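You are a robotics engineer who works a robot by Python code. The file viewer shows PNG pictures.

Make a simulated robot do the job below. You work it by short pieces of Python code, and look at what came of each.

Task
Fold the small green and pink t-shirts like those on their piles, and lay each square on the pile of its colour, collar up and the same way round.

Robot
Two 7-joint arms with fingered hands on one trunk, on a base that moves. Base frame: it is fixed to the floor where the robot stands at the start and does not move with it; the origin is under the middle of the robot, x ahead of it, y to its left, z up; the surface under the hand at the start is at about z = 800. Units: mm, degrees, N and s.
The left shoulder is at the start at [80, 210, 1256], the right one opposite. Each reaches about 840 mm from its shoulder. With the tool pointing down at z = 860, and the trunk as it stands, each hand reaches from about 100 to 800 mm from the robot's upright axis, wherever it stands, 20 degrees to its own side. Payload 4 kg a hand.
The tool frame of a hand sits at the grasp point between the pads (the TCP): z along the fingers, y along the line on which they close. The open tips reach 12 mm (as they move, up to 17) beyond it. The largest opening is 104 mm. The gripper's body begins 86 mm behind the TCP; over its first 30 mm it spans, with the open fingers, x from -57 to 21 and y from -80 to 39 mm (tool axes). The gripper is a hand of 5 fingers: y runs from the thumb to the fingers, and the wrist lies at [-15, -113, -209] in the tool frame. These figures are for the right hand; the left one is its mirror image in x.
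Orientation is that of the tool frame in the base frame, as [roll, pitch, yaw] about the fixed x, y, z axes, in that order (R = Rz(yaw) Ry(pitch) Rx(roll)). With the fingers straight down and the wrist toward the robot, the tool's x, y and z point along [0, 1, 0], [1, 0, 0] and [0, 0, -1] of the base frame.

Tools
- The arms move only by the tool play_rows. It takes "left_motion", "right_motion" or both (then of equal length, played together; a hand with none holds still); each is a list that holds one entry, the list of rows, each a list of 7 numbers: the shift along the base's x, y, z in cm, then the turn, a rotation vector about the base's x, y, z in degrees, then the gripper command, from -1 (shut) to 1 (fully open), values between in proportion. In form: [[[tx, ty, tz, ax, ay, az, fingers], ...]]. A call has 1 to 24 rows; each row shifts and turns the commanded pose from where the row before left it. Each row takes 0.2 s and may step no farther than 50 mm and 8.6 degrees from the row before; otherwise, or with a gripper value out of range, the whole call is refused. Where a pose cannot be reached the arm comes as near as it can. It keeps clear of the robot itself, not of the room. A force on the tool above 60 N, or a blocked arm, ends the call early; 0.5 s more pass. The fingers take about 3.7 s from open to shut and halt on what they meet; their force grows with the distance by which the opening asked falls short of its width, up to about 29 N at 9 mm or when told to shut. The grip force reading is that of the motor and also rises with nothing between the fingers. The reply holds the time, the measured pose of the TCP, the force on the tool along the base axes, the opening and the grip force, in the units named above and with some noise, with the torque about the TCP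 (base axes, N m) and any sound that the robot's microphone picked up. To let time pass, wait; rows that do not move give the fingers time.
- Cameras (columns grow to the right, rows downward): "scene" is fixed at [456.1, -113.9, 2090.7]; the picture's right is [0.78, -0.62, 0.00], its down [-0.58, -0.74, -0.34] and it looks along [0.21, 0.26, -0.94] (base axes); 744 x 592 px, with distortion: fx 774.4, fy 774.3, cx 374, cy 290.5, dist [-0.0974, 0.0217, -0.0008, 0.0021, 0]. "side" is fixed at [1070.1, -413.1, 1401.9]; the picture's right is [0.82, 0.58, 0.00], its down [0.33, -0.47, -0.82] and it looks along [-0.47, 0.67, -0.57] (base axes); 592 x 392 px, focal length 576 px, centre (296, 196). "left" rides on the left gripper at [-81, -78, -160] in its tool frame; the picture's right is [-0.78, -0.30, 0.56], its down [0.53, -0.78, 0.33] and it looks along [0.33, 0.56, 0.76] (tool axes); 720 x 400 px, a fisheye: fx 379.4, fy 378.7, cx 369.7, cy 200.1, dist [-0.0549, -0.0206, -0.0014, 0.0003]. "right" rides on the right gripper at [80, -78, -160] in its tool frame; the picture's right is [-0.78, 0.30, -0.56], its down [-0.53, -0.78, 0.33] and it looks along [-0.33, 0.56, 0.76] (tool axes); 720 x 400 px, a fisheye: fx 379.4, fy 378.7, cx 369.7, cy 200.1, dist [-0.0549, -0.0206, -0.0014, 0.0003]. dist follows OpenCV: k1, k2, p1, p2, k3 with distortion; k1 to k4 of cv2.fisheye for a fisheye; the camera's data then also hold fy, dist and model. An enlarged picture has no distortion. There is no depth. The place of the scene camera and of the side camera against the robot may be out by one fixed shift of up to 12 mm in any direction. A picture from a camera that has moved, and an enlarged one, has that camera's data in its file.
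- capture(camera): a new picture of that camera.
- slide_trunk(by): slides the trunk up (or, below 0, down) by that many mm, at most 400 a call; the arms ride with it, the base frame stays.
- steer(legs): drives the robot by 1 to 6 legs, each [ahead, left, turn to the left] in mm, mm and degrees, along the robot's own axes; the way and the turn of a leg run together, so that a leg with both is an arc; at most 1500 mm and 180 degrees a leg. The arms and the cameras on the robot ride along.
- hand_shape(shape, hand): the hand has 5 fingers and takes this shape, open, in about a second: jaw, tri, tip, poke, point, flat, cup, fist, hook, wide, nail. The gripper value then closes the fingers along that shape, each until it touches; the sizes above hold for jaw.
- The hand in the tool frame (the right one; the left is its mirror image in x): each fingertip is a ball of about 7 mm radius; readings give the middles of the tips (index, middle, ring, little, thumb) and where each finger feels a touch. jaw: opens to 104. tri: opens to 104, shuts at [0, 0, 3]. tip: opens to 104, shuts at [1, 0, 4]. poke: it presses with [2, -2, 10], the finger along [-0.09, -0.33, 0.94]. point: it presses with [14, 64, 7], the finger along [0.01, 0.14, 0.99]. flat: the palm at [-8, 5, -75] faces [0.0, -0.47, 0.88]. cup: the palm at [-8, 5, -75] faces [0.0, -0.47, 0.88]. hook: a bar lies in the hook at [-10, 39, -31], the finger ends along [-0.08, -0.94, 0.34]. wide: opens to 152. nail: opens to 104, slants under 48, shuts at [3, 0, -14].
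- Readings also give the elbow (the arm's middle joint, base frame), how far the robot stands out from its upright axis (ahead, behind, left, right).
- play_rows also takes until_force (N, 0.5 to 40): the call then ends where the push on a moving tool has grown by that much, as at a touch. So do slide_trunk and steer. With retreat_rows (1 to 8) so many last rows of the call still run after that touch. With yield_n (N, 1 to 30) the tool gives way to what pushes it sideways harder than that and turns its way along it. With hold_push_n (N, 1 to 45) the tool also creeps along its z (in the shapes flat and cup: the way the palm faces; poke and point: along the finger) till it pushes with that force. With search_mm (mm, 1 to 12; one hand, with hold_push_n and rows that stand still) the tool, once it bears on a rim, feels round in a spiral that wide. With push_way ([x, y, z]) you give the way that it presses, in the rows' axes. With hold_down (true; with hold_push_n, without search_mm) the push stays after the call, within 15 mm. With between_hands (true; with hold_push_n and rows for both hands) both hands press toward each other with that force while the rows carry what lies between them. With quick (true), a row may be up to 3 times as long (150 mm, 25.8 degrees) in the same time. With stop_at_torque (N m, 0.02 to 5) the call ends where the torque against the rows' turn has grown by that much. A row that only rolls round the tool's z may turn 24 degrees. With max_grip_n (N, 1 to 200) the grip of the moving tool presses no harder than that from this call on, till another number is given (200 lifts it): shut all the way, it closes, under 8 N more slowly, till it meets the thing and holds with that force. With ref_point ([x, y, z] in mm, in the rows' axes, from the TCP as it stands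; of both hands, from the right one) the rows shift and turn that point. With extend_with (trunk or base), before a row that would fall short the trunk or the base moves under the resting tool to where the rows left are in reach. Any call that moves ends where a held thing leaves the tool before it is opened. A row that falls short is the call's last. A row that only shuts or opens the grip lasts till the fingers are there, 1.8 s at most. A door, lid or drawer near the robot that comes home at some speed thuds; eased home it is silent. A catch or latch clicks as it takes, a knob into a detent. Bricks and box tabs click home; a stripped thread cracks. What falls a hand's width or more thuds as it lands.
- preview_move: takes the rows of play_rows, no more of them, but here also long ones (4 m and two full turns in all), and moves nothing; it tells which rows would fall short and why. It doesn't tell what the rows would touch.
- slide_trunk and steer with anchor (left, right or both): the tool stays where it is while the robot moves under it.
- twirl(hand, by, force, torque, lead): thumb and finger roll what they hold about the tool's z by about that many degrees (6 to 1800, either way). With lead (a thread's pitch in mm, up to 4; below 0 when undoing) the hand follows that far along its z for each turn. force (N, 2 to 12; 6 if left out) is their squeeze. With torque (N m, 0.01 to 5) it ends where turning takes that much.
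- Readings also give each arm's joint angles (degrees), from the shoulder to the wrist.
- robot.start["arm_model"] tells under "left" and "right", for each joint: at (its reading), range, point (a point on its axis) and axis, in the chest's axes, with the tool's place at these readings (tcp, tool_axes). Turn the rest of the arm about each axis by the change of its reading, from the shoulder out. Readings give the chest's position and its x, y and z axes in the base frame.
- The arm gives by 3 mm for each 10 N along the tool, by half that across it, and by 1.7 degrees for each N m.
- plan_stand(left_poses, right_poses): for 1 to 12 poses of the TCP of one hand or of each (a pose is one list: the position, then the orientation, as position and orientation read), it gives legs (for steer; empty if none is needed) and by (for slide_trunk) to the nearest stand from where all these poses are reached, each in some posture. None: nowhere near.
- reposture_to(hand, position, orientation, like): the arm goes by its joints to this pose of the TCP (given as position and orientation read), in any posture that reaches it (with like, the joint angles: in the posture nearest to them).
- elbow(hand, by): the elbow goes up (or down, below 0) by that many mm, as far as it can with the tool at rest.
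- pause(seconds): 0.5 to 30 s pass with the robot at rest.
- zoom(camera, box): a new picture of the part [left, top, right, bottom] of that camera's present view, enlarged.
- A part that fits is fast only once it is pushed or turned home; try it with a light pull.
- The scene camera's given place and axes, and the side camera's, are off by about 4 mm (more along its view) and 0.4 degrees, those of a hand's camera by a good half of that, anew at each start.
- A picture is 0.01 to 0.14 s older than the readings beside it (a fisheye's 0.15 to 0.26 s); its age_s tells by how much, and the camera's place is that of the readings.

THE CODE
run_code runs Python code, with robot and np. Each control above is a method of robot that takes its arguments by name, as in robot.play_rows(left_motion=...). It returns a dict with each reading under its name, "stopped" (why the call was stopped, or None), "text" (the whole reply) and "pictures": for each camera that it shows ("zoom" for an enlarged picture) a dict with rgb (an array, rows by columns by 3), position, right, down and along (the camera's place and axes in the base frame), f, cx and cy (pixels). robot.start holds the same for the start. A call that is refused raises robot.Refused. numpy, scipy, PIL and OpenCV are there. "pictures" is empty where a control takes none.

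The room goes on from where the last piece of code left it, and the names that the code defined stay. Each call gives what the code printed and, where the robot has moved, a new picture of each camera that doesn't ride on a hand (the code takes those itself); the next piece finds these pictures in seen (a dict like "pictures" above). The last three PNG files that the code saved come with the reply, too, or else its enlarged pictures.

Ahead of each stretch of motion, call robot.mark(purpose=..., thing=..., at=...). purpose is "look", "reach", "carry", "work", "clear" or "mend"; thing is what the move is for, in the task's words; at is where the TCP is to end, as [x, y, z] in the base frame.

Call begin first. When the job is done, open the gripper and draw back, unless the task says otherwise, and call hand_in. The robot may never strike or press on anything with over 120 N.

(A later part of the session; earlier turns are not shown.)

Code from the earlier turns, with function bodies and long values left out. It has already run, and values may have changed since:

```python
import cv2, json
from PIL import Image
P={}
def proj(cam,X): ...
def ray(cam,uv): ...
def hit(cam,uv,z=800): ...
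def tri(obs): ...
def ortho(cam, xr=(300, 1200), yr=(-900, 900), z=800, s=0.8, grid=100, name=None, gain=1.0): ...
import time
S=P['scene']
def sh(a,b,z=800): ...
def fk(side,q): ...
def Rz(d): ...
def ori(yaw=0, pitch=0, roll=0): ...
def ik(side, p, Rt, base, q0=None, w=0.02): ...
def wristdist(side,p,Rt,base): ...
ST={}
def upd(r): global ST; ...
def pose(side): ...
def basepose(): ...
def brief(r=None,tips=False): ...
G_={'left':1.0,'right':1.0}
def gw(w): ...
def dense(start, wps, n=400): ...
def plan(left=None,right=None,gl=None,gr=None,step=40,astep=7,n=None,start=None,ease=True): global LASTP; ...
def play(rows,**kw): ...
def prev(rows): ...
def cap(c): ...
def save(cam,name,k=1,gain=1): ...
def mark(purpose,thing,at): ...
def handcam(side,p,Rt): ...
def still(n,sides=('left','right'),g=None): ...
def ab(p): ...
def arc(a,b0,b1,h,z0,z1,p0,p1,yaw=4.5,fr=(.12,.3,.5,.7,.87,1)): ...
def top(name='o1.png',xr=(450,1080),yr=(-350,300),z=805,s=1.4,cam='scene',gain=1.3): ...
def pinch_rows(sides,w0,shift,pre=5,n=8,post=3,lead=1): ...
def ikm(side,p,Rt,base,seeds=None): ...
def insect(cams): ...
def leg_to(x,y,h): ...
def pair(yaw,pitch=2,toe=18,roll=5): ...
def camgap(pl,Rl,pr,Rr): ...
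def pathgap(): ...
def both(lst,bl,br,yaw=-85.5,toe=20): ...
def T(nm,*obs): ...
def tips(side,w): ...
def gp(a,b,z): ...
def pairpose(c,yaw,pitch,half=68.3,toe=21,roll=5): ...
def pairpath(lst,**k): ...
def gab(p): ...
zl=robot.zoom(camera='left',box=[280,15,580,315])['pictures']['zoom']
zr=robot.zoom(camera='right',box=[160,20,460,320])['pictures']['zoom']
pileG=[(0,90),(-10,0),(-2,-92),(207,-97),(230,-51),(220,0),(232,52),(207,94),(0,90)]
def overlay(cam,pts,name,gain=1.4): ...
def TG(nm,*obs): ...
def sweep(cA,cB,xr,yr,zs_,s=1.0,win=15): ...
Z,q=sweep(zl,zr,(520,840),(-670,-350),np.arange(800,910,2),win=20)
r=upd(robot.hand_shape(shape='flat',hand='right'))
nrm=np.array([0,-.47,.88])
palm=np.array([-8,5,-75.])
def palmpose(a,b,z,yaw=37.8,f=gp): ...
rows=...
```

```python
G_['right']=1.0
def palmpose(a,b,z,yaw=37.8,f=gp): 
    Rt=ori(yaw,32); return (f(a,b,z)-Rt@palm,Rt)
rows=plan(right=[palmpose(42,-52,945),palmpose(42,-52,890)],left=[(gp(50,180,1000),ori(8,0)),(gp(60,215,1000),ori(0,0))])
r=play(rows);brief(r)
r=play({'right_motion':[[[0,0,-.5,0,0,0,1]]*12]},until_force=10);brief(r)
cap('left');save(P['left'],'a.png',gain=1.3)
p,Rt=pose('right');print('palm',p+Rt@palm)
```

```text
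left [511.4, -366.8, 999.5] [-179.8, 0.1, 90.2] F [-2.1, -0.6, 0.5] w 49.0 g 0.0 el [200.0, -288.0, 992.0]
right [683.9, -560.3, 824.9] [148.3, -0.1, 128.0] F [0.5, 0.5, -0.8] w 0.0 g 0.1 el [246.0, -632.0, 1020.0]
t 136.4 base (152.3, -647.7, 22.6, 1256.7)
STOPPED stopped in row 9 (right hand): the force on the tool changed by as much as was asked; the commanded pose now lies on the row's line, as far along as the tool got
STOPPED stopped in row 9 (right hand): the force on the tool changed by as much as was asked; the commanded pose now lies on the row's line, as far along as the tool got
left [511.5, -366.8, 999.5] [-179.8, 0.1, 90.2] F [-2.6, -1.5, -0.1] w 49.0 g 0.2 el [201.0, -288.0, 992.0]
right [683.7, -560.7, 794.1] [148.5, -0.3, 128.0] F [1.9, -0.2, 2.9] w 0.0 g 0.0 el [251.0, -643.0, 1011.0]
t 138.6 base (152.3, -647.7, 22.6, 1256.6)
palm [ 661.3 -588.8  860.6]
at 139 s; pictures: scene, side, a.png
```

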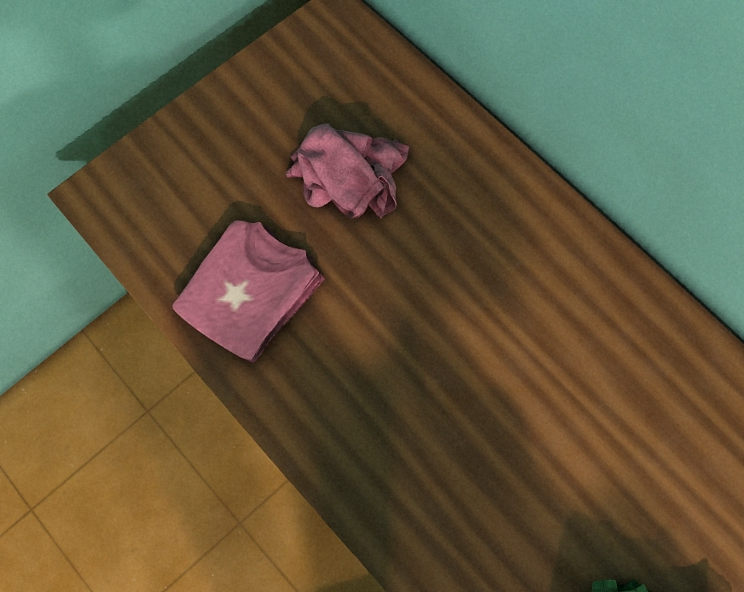

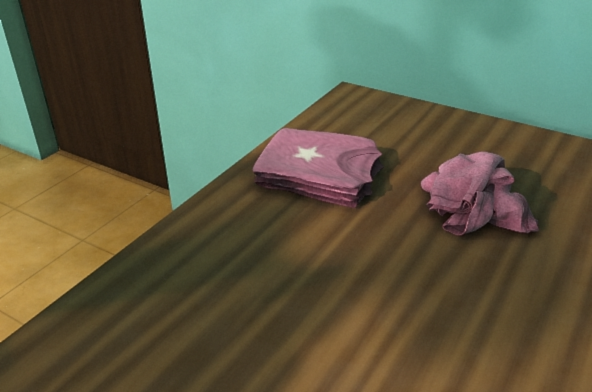

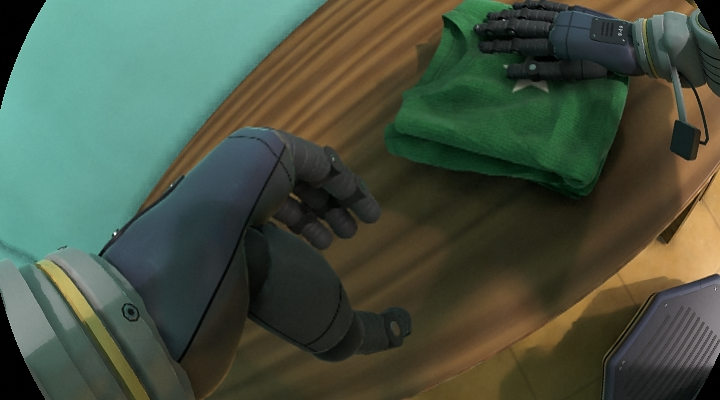

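```python
rows=plan(right=[palmpose(42,-45,897),palmpose(42,-5,908),palmpose(42,38,897),palmpose(42,42,878)],step=22)
r=play(rows)
r=play({'right_motion':[[[0,0,-.5,0,0,0,1]]*8]},until_force=10);brief(r)
p,Rt=pose('right');print('palm',p+Rt@palm)
mark('clear','green t-shirt',(600,-720,1020))
rows=plan(right=[palmpose(40,40,925),((610,-640,960),ori(28,15)),((600,-730,1020),ori(22,0))])
r=play(rows);brief(r)
cap('left');cap('right');save(P['right'],'b.png',gain=1.6)
zl=robot.zoom(camera='left',box=[380,0,640,220])['pictures']['zoom'];save(zl,'a.png',gain=1.5)
```

```text
STOPPED stopped in row 6 (right hand): the force on the tool changed by as much as was asked; the commanded pose now lies on the row's line, as far along as the tool got
STOPPED stopped in row 6 (right hand): the force on the tool changed by as much as was asked; the commanded pose now lies on the row's line, as far along as the tool got
left [511.1, -366.7, 999.6] [-179.9, 0.1, 90.2] F [-1.9, -1.1, -0.6] w 49.0 g 0.0 el [200.0, -288.0, 992.0]
right [625.4, -484.7, 793.9] [148.2, -0.1, 127.5] F [0.0, 1.0, 3.2] w 96.0 g 0.1 el [197.0, -633.0, 1038.0]
t 144.0 base (152.3, -647.7, 22.6, 1257.4)
palm [ 602.4 -512.6  860.3]
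left [511.3, -366.9, 999.7] [-179.9, 0.1, 90.2] F [-1.7, -1.3, -0.1] w 49.0 g 0.1 el [200.0, -289.0, 992.0]
right [601.3, -731.2, 1018.3] [179.2, 0.3, 112.1] F [0.8, 1.1, -1.8] w 96.0 g 0.0 el [362.0, -531.0, 1152.0]
t 147.1 base (152.3, -647.7, 22.6, 1257.5)
at 147 s; pictures: scene, side, b.png, a.png
```

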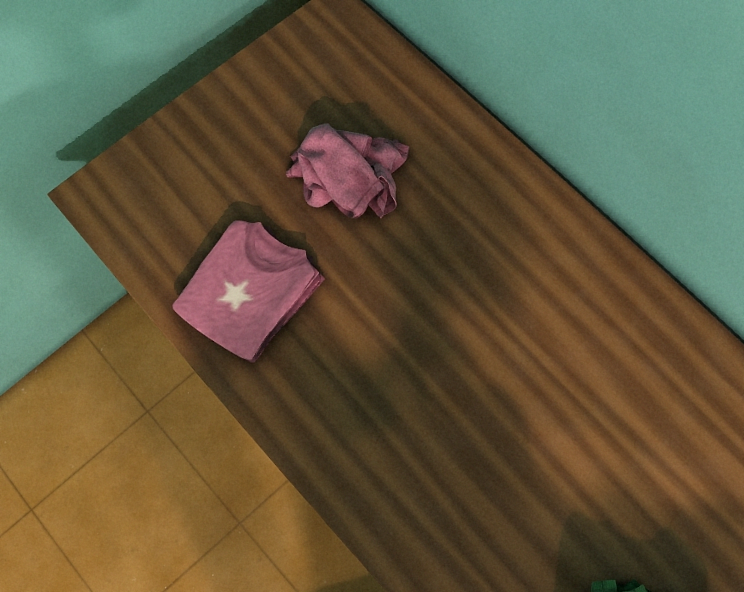

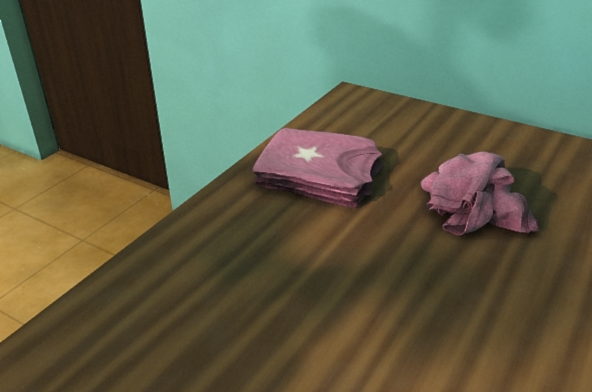

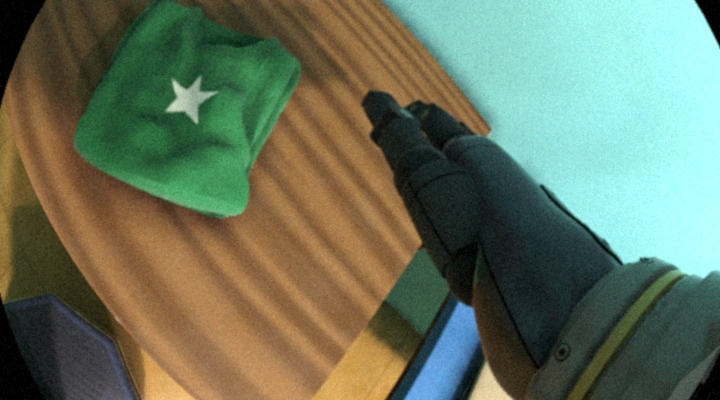

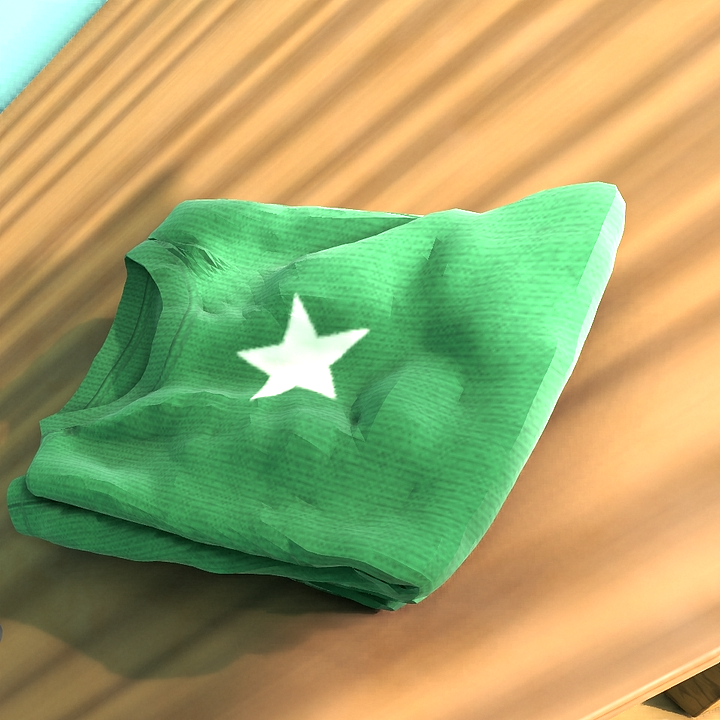

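```python
zr=robot.zoom(camera='right',box=[70,0,310,230])['pictures']['zoom'];overlay(zr,[gp(a,b,860) for a,b in pileG],'b.png',1.7)
ortho(zl,xr=(500,850),yr=(-680,-330),z=862,s=2,grid=50,name='o1.png',gain=1.3)
ortho(zr,xr=(500,850),yr=(-680,-330),z=862,s=2,grid=50,name='o2.png',gain=1.6);
```

```text
at 147 s; pictures: b.png, o1.png, o2.png
```

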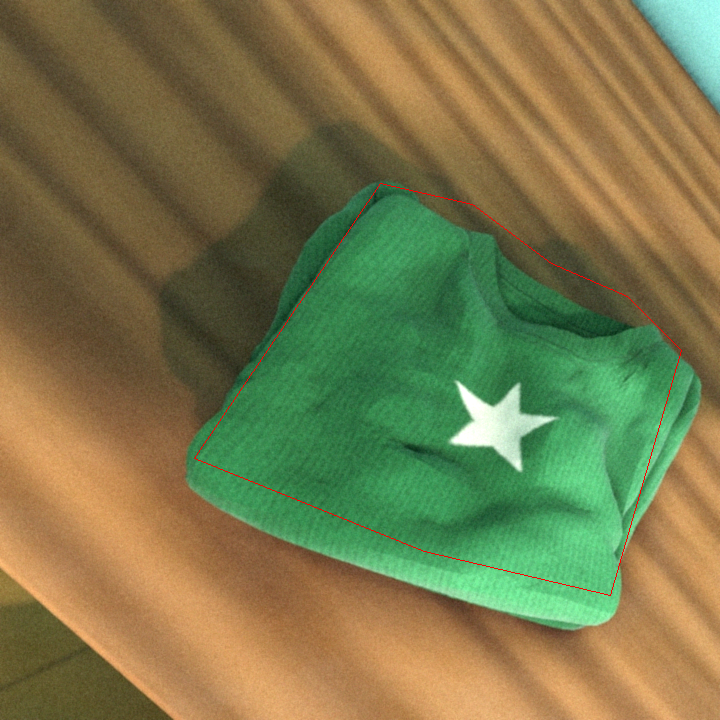

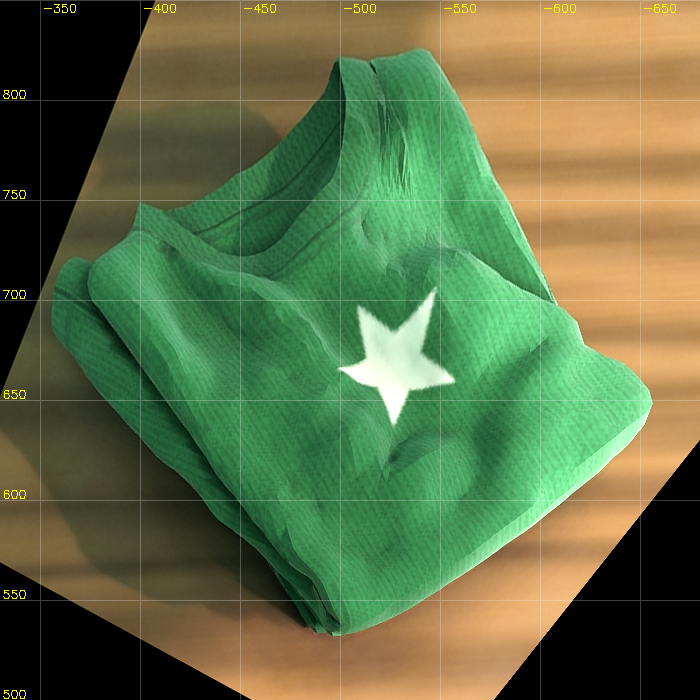

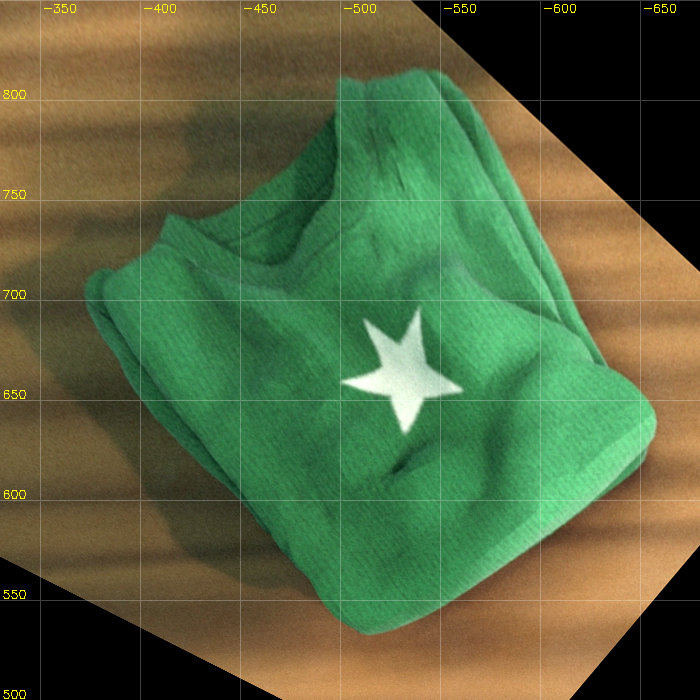

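```python
h1=robot.zoom(camera='scene',box=[280,115,420,226])['pictures']['zoom'];save(h1,'a.png',k=1.6,gain=1.6)
h2=robot.zoom(camera='side',box=[412,143,548,243])['pictures']['zoom'];save(h2,'b.png',k=2,gain=1.6)
```

```text
at 147 s; pictures: a.png, b.png
```

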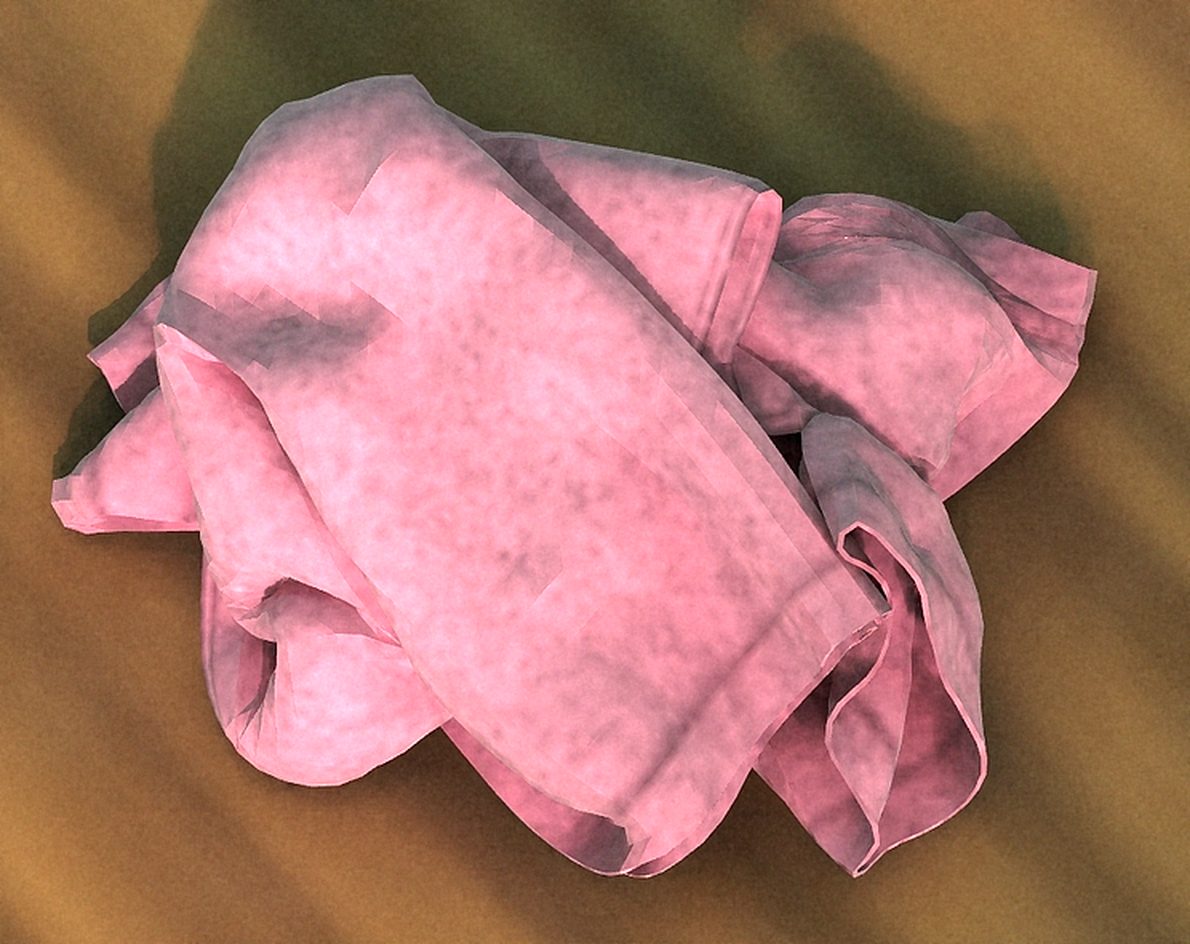

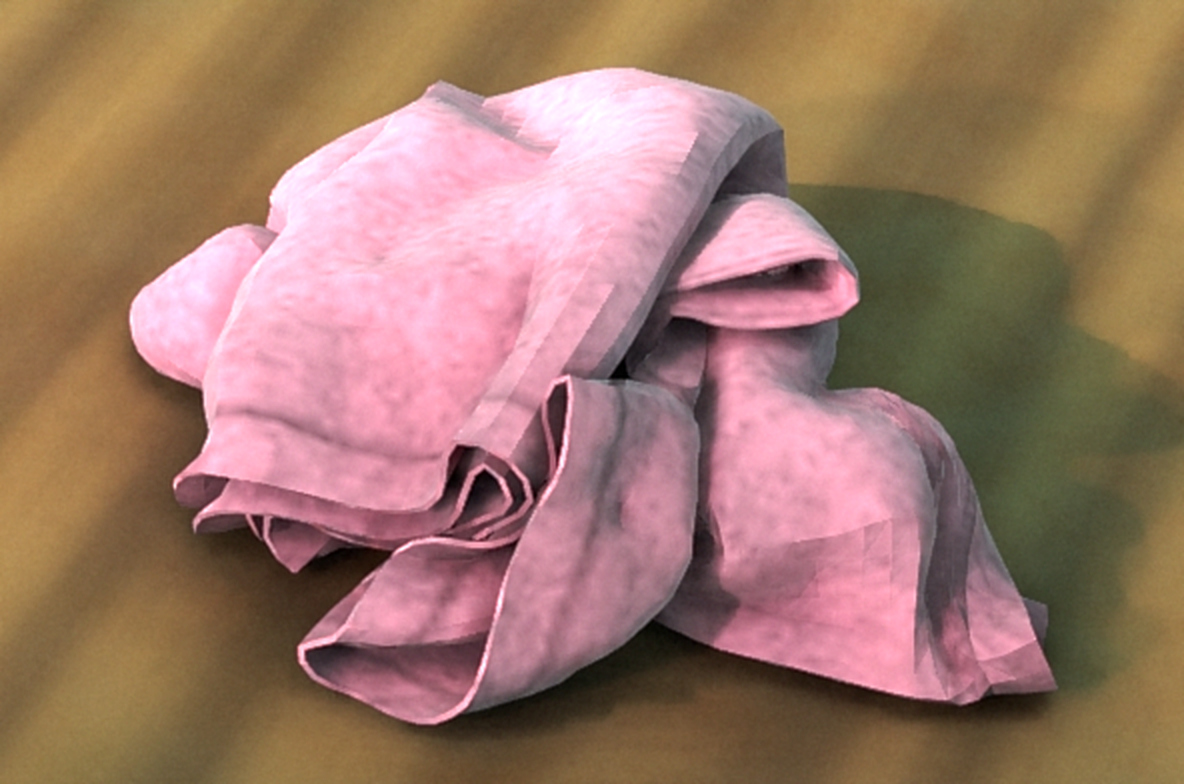

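```python
def T2(nm,a,b):
    X,e=tri([(h1,(a[0]/1.6,a[1]/1.6)),(h2,(b[0]/2,b[1]/2))]);print(nm,X.round(),np.round(max(e),1));return X
T2('hem corner1',(857,877),(300,655));T2('loop top',(852,525),(565,378));T2('loop out',(985,770),(435,724));T2('top hem end',(888,615),(462,447));T2('top hem other',(635,872),(178,487))
T2('band',(778,198),(857,290));T2('right tip',(1095,270),(1055,690));T2('peak',(160,325),(440,82))
print('wall',hit(S,(0,397),0),hit(S,(128,297),0),'back',hit(S,(365,0),800),hit(S,(743,338),800),'table left',hit(S,(48,194),800),hit(S,(312,0),800))
print(ST['right_joint angles'],ST['left_joint angles'],ST['stands out'])
```

```text
hem corner1 [835. 344. 815.] 0.1
loop top [866. 386. 875.] 0.5
loop out [869. 345. 814.] 4.3
top hem end [858. 365. 868.] 4.6
top hem other [794. 370. 827.] 0.8
band [904. 459. 872.] 0.3
right tip [969. 428. 813.] 0.9
peak [787. 526. 851.] 0.8
wall [-100.6  874.     0. ] [349.3 896.9   0. ] back [1124.5  760.4  800. ] [1196.9 -227.4  800. ] table left [378.5 782.4 800. ] [1038.6  829.3  800. ]
[-52.0, 69.2, 91.6, 134.8, -36.4, -94.8, -74.8] [38.4, 30.0, -55.0, 120.5, 25.0, -97.3, 11.2] [510.0, 270.0, 380.0, 320.0]
at 147 s; pictures: none, as the robot has not moved
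```

```python
mark('reach','pink t-shirt',(835,350,830))
r=upd(robot.hand_shape(shape='jaw',hand='right'));G_['right']=1.0
lg=leg_to(320,250,5);print(lg)
r=upd(robot.steer(legs=[lg]));brief(r)
cap('left');cap('right');save(P['left'],'a.png',gain=1.3);save(P['right'],'b.png',gain=1.6)
```

```text
[378.4769678516252, 835.0644476477729, -17.599999999999994]
left [765.4, 391.1, 999.3] [-179.8, 0.1, 71.9] F [-1.1, -0.4, 1.8] w 49.0 g 0.1 el [494.0, 563.0, 992.0]
right [736.5, 17.4, 1018.7] [179.6, 0.4, 93.9] F [1.4, -0.5, -0.3] w 101.6 g 0.0 el [571.0, 282.0, 1152.0]
t 153.6 base (339.4, 241.2, 4.5, 1257.5)
at 154 s; pictures: scene, side, a.png, b.png
```

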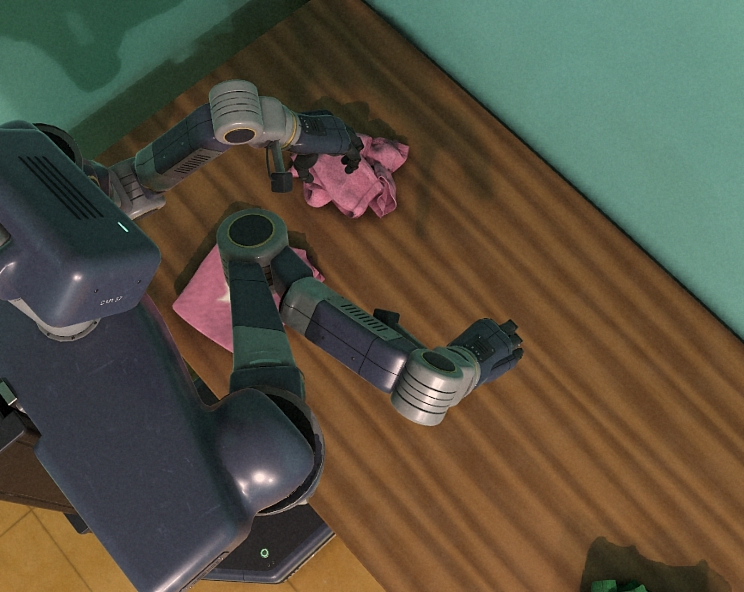

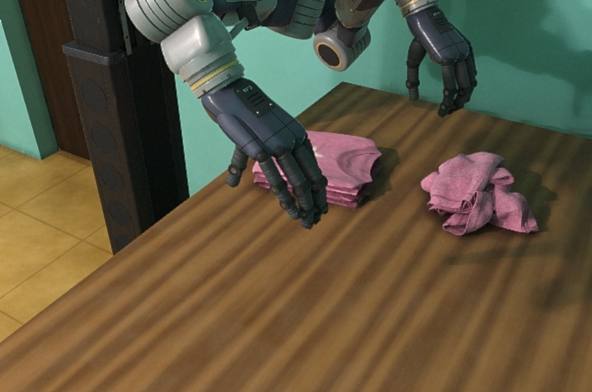

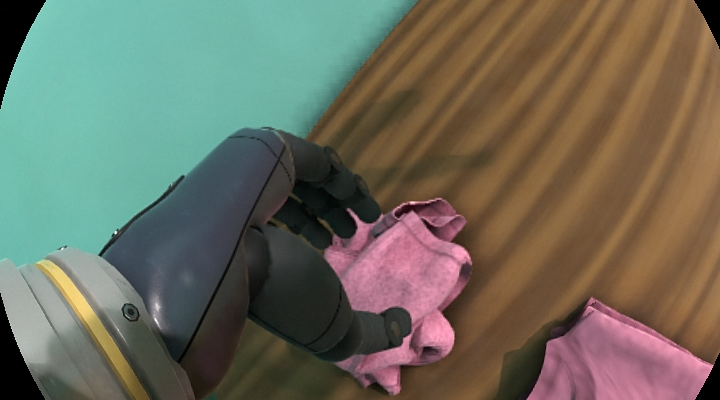

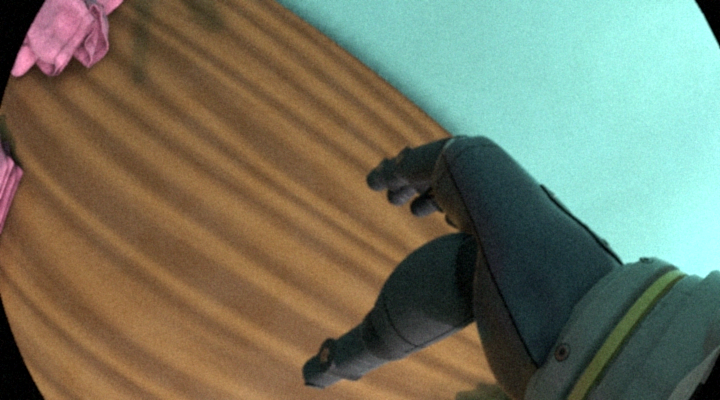

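```python
h3=robot.zoom(camera='right',box=[15,0,125,90])['pictures']['zoom'];save(h3,'a.png',k=1.3,gain=1.7)
h4=robot.zoom(camera='side',box=[418,178,508,242])['pictures']['zoom'];save(h4,'b.png',k=2,gain=1.7)
h5=robot.zoom(camera='left',box=[320,185,490,400])['pictures']['zoom'];save(h5,'c.png',k=1.3,gain=1.4)
```

```text
at 154 s; pictures: a.png, b.png, c.png
```

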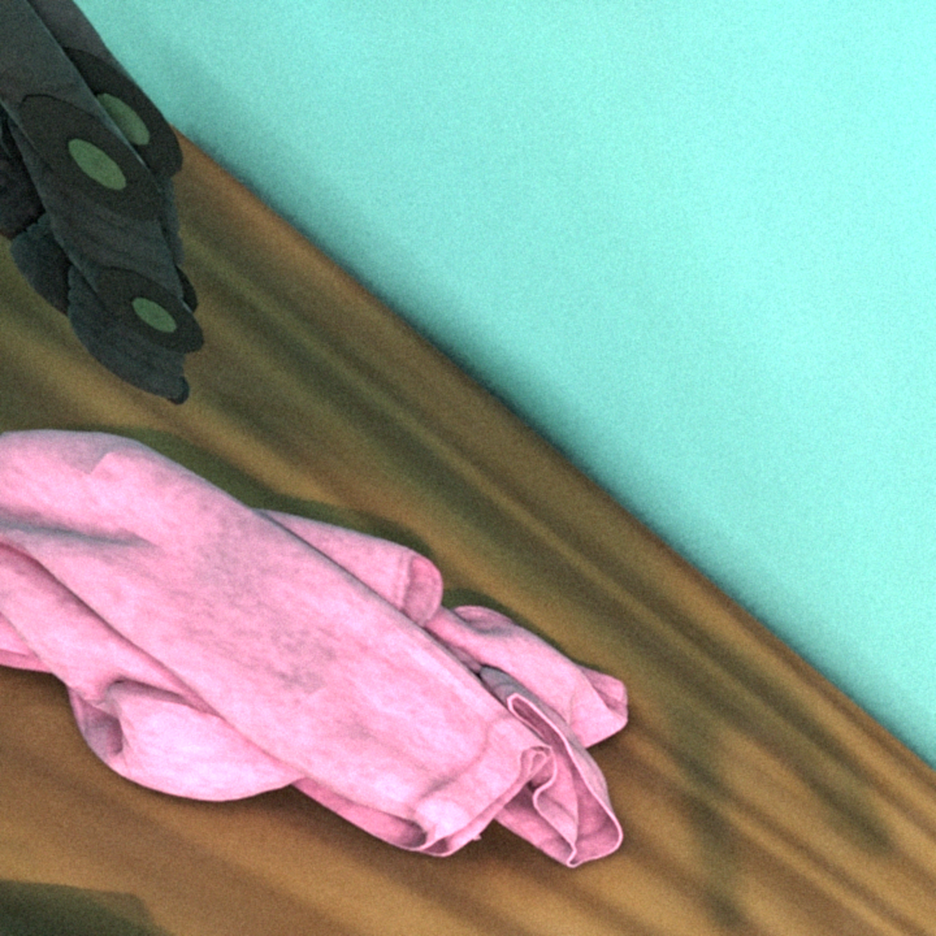

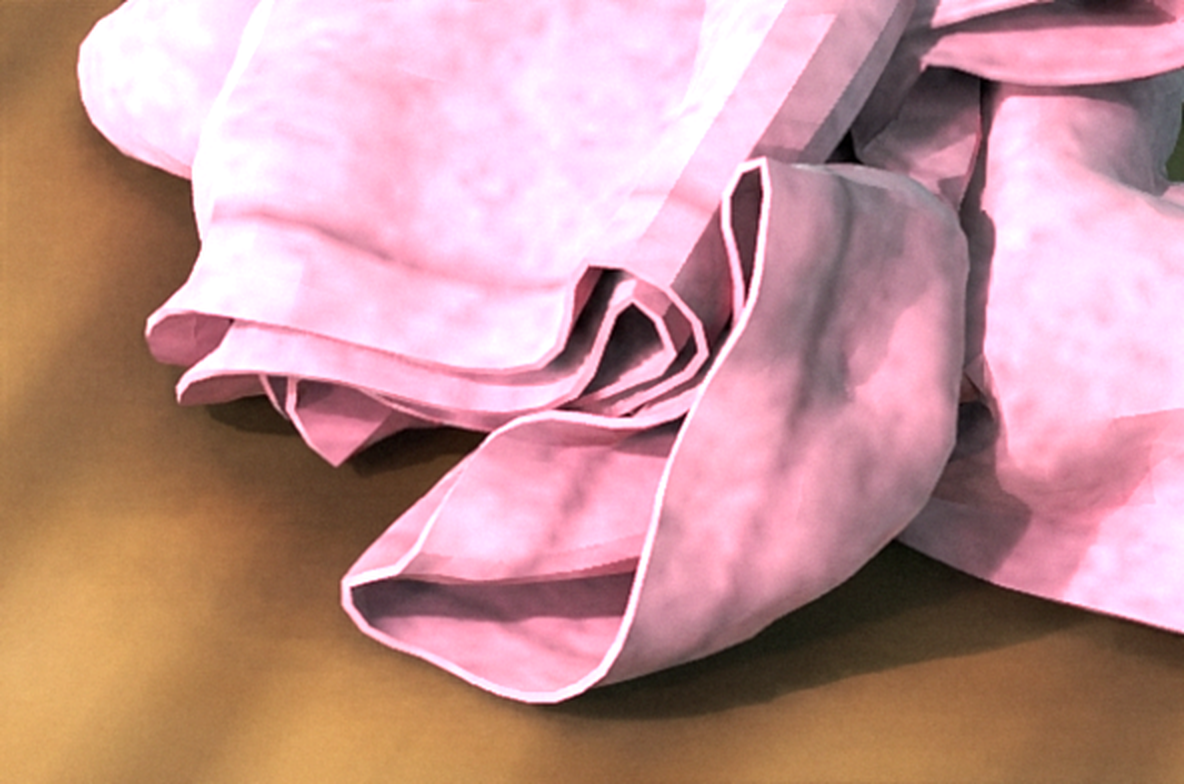

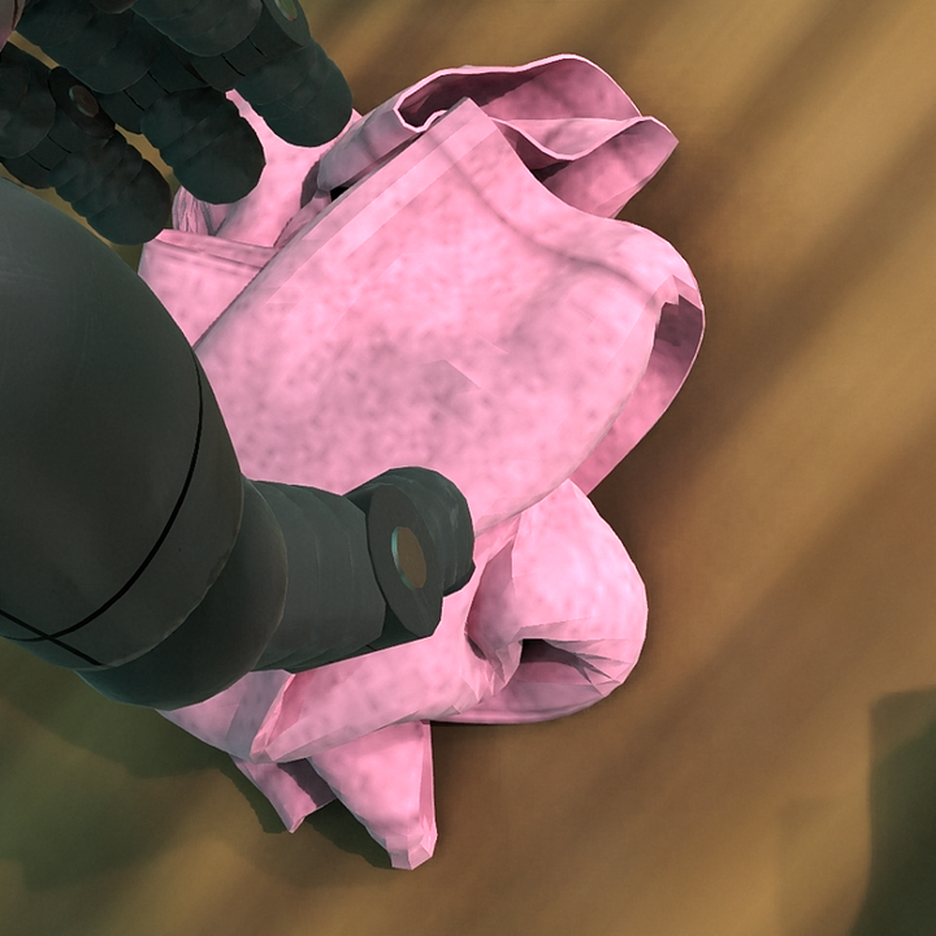

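```python
pl=np.array([853,358,820.])
rows=plan(left=[((845,358,915),ori(8)),(pl,ori(10))],gl=gw(62),step=25)
prev(rows)
mark('reach','pink t-shirt',pl)
r=play(rows);brief(r)
h4=robot.zoom(camera='side',box=[405,160,525,250])['pictures']['zoom'];save(h4,'b.png',k=1.3,gain=1.4)
h5=robot.zoom(camera='left',box=[280,160,500,380])['pictures']['zoom'];save(h5,'c.png',gain=1.3)
```

```text
11 rows: every row is in reach
left fingertips at the last pose, as now bent (base frame): [[885.0, 357.0, 816.0], [882.0, 374.0, 816.0], [880.0, 390.0, 819.0], [879.0, 406.0, 832.0], [820.0, 352.0, 817.0]]
left [852.9, 357.2, 820.1] [-180.0, -0.1, 99.9] F [-0.9, 0.4, -0.8] w 60.3 g 0.1 el [493.0, 520.0, 978.0]
right [736.2, 16.8, 1018.7] [179.6, 0.4, 93.9] F [1.9, -0.6, -0.4] w 101.6 g 0.1 el [571.0, 282.0, 1152.0]
t 156.1 base (339.4, 241.3, 4.5, 1257.5)
at 156 s; pictures: scene, side, b.png, c.png
```

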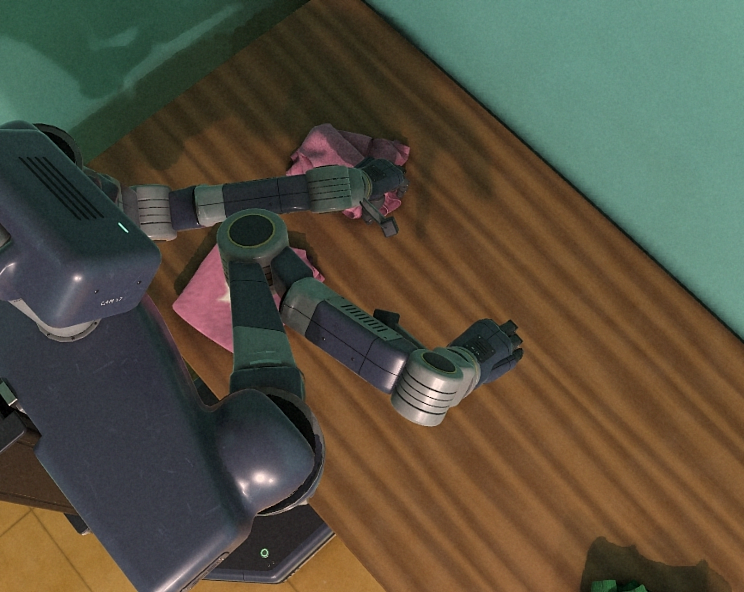

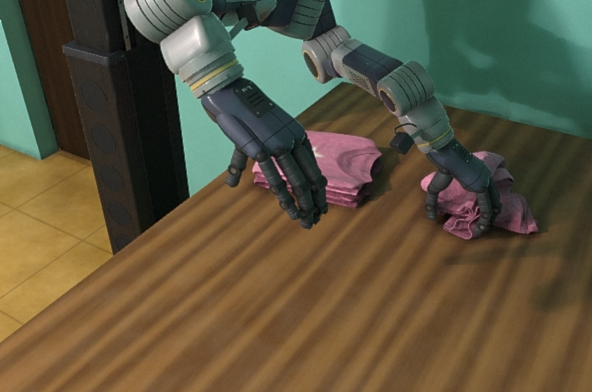

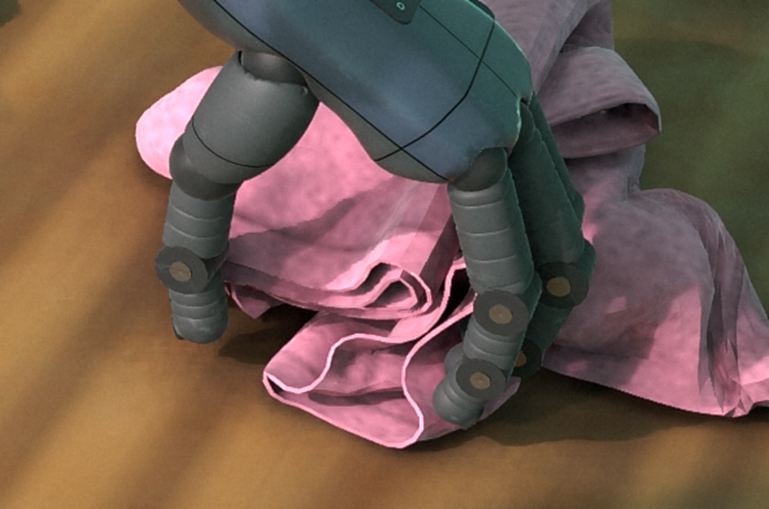

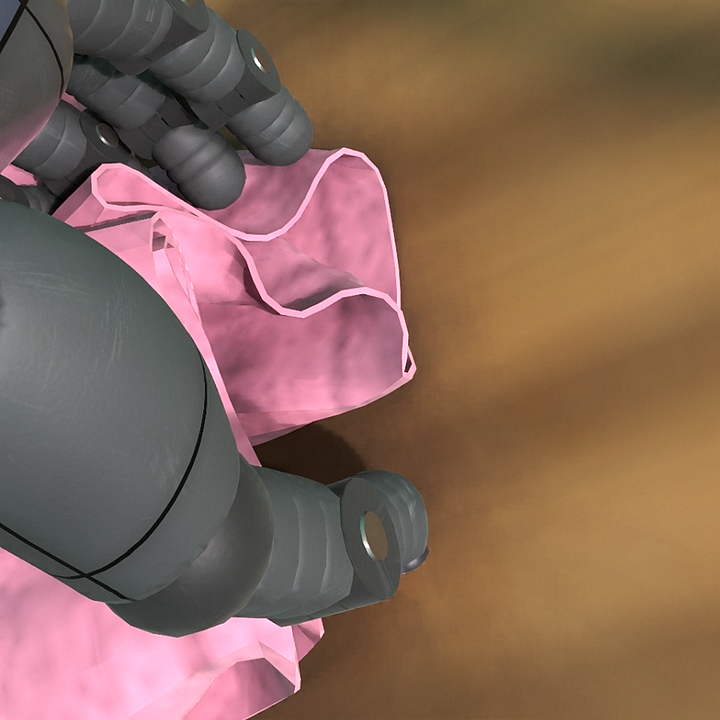

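```python
n=12
rows={'left_motion':[[[0,.08 if i<4 else 0,-.12 if i<4 else 0,0,0,0,gw(62*(1-(i+1)/n))] for i in range(n)]+[[0,0,0,0,0,0,-1]]*3]}
r=play(rows,max_grip_n=18);brief(r,True)
h4=robot.zoom(camera='side',box=[405,160,525,250])['pictures']['zoom'];save(h4,'b.png',k=1.3,gain=1.4)
h5=robot.zoom(camera='left',box=[280,160,500,380])['pictures']['zoom'];save(h5,'c.png',gain=1.3)
for p,yw,pt in[((850,330,1000),5,10),((830,260,1200),-5,35),((800,180,1380),-15,60)]:
    print(ikm('left',p,ori(yw,pt),basepose()))
```

```text
left [852.5, 360.5, 815.4] [-179.9, -0.1, 99.9] F [-0.9, -0.8, -0.5] w 5.1 g 18.0 el [490.0, 520.0, 977.0]
    [[-5.1, 10.4, 5.0], [10.8, 8.0, 2.7], [28.6, 4.3, 1.3], [43.0, 7.3, -12.2], [-2.2, -3.2, 0.1]] [22.6, 22.9, -59.3, 83.9, -6.3, -68.7, 46.0]
right [736.2, 16.8, 1018.7] [179.6, 0.4, 93.9] F [1.9, -0.6, -0.4] w 101.6 g 0.1 el [571.0, 282.0, 1152.0]
    [[6.1, 59.1, 2.9], [-10.7, 58.8, 4.4], [-26.3, 59.8, 1.4], [-42.2, 53.6, -17.6], [0.0, -60.3, 1.5]] [-52.1, 69.3, 91.1, 134.6, -37.2, -94.8, -74.5]
t 160.0 base (339.4, 241.3, 4.5, 1257.5)
(array([ 15.1,  36.2, -55.3, 105.8,  -1.8, -91.5,  44.1]), np.float64(0.005048120248698596), array([ 557.1,  528. , 1009.6]))
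(array([   0.3,   56.3,  -49.9,  118.2,   -5.5, -101.1,   43.7]), np.float64(0.009531495457228275), array([ 644.5,  491.5, 1081.5]))
(array([-12.2,  75.9, -45.5, 114.2,  -9.5, -94. ,  42.8]), np.float64(0.01052173720037715), array([ 690.9,  431.6, 1172. ]))
at 160 s; pictures: scene, side, b.png, c.png
```

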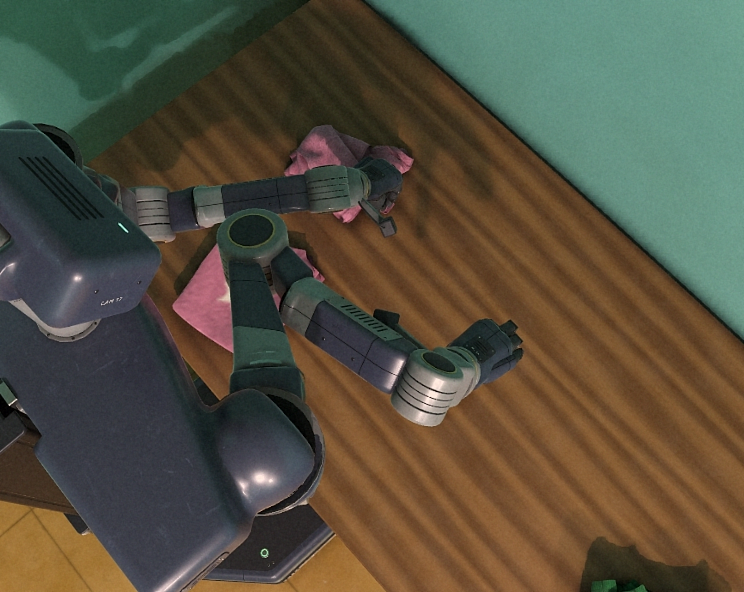

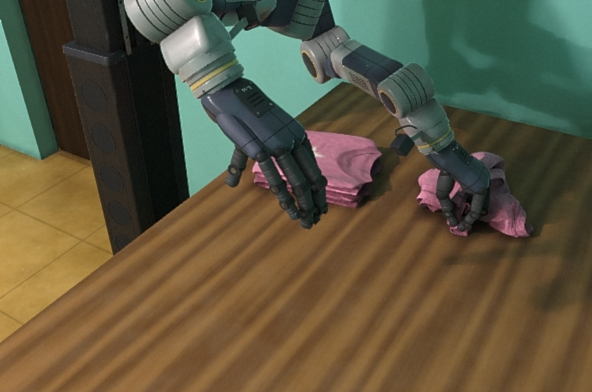

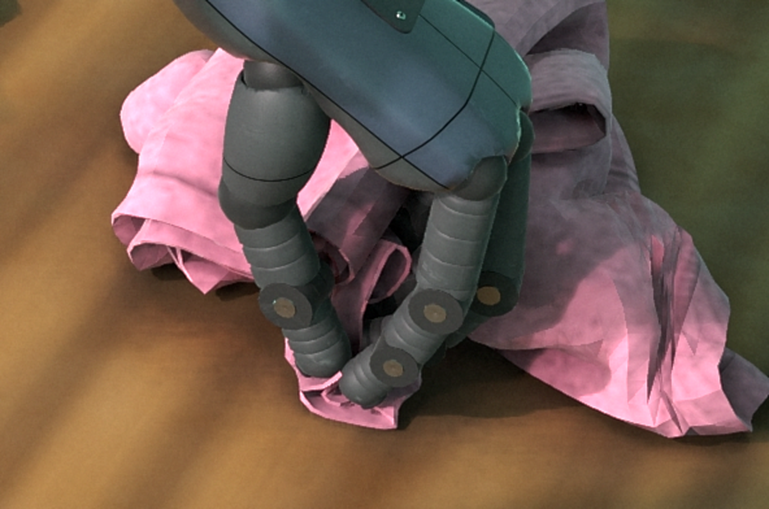

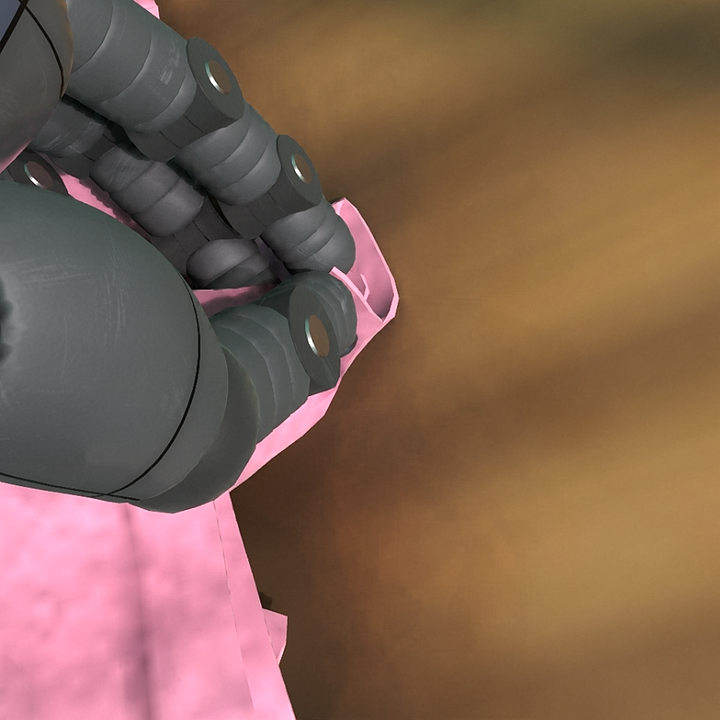

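```python
rows=plan(left=[((853,355,1000),ori(6,10)),((850,320,1200),ori(0,35)),((840,250,1385),ori(-10,60))],right=[((745,-25,1010),ori(18,3)),((760,-60,1000),ori(35,6)),((780,-70,985),ori(50,10))],step=35)
prev(rows)
mark('work','pink t-shirt',(840,250,1385))
r=play(rows);brief(r,True)
time.sleep(1.5)
cap('left');cap('right');cap('side');save(P['left'],'a.png',gain=1.2);save(P['right'],'b.png',gain=1.5);save(P['side'],'c.png',k=2,gain=1.2)
```

```text
19 rows: every row is in reach
left fingertips at the last pose, as now bent (base frame): [[848.0, 244.0, 1392.0], [849.0, 260.0, 1391.0], [849.0, 277.0, 1389.0], [841.0, 294.0, 1397.0], [839.0, 249.0, 1383.0]]
right fingertips at the last pose, as now bent (base frame): [[813.0, -21.0, 992.0], [826.0, -32.0, 991.0], [839.0, -42.0, 994.0], [844.0, -58.0, 1012.0], [742.0, -115.0, 972.0]]
left [840.6, 249.5, 1385.0] [119.8, 0.2, 80.1] F [-0.8, -0.2, -0.5] w 1.9 g 18.0 el [687.0, 492.0, 1170.0]
    [[-8.2, 11.0, 4.7], [11.6, 5.0, 2.4], [26.9, 2.9, 0.7], [42.8, 4.9, -11.9], [-3.9, -1.5, 1.1]] [0.3, 76.0, -43.3, 115.5, -3.9, -90.2, 41.8]
right [780.0, -69.9, 984.5] [170.0, -0.3, 139.9] F [-0.2, -0.6, -0.6] w 101.6 g 0.1 el [726.0, 99.0, 1238.0]
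    [[6.1, 59.1, 2.9], [-10.7, 58.8, 4.4], [-26.3, 59.8, 1.4], [-42.2, 53.6, -17.6], [0.0, -60.3, 1.5]] [-3.9, 85.4, 104.1, 99.1, -53.7, -114.3, -139.2]
t 165.3 base (339.4, 241.3, 4.5, 1257.0)
at 168 s; pictures: scene, side, a.png, b.png, c.png
```

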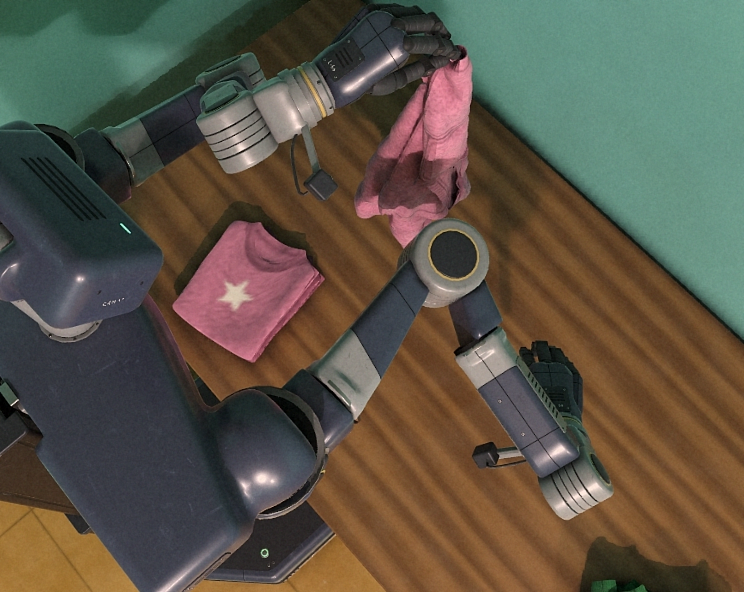

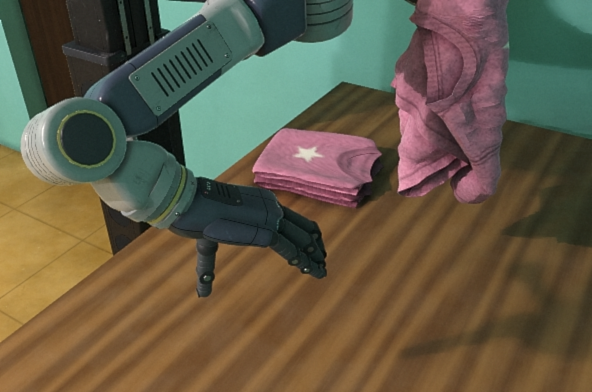

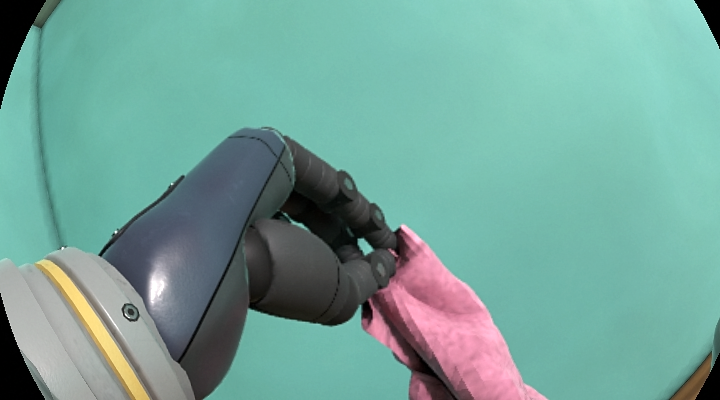

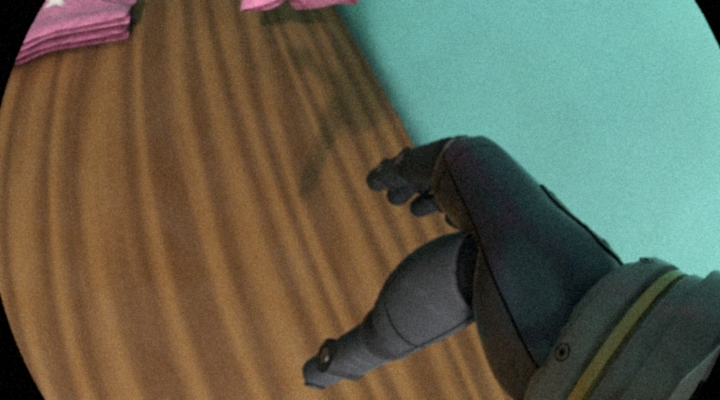

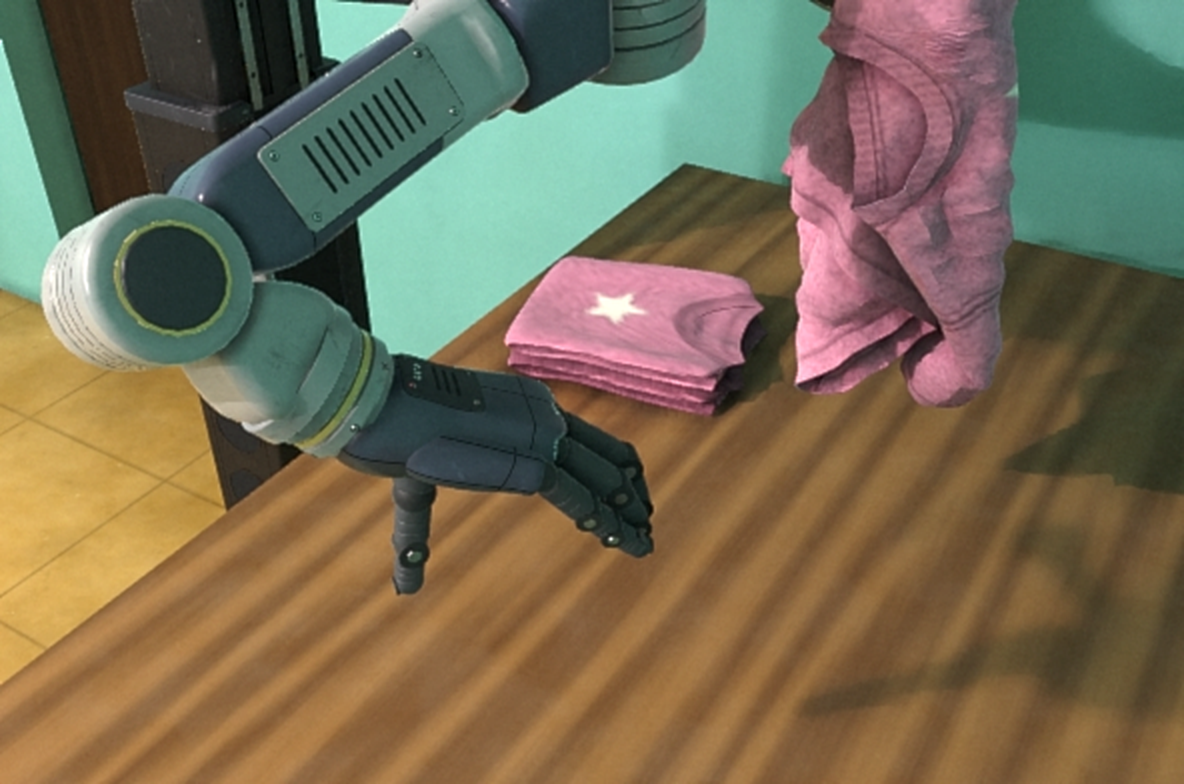

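```python
h4=robot.zoom(camera='side',box=[370,40,540,220])['pictures']['zoom'];save(h4,'a.png',k=2,gain=1.5)
h6=robot.zoom(camera='side',box=[390,120,520,210])['pictures']['zoom'];save(h6,'b.png',k=2,gain=1.6)
h1=robot.zoom(camera='scene',box=[330,40,520,260])['pictures']['zoom'];save(h1,'c.png',k=1.5,gain=1.4)
```

```text
at 168 s; pictures: a.png, b.png, c.png
```

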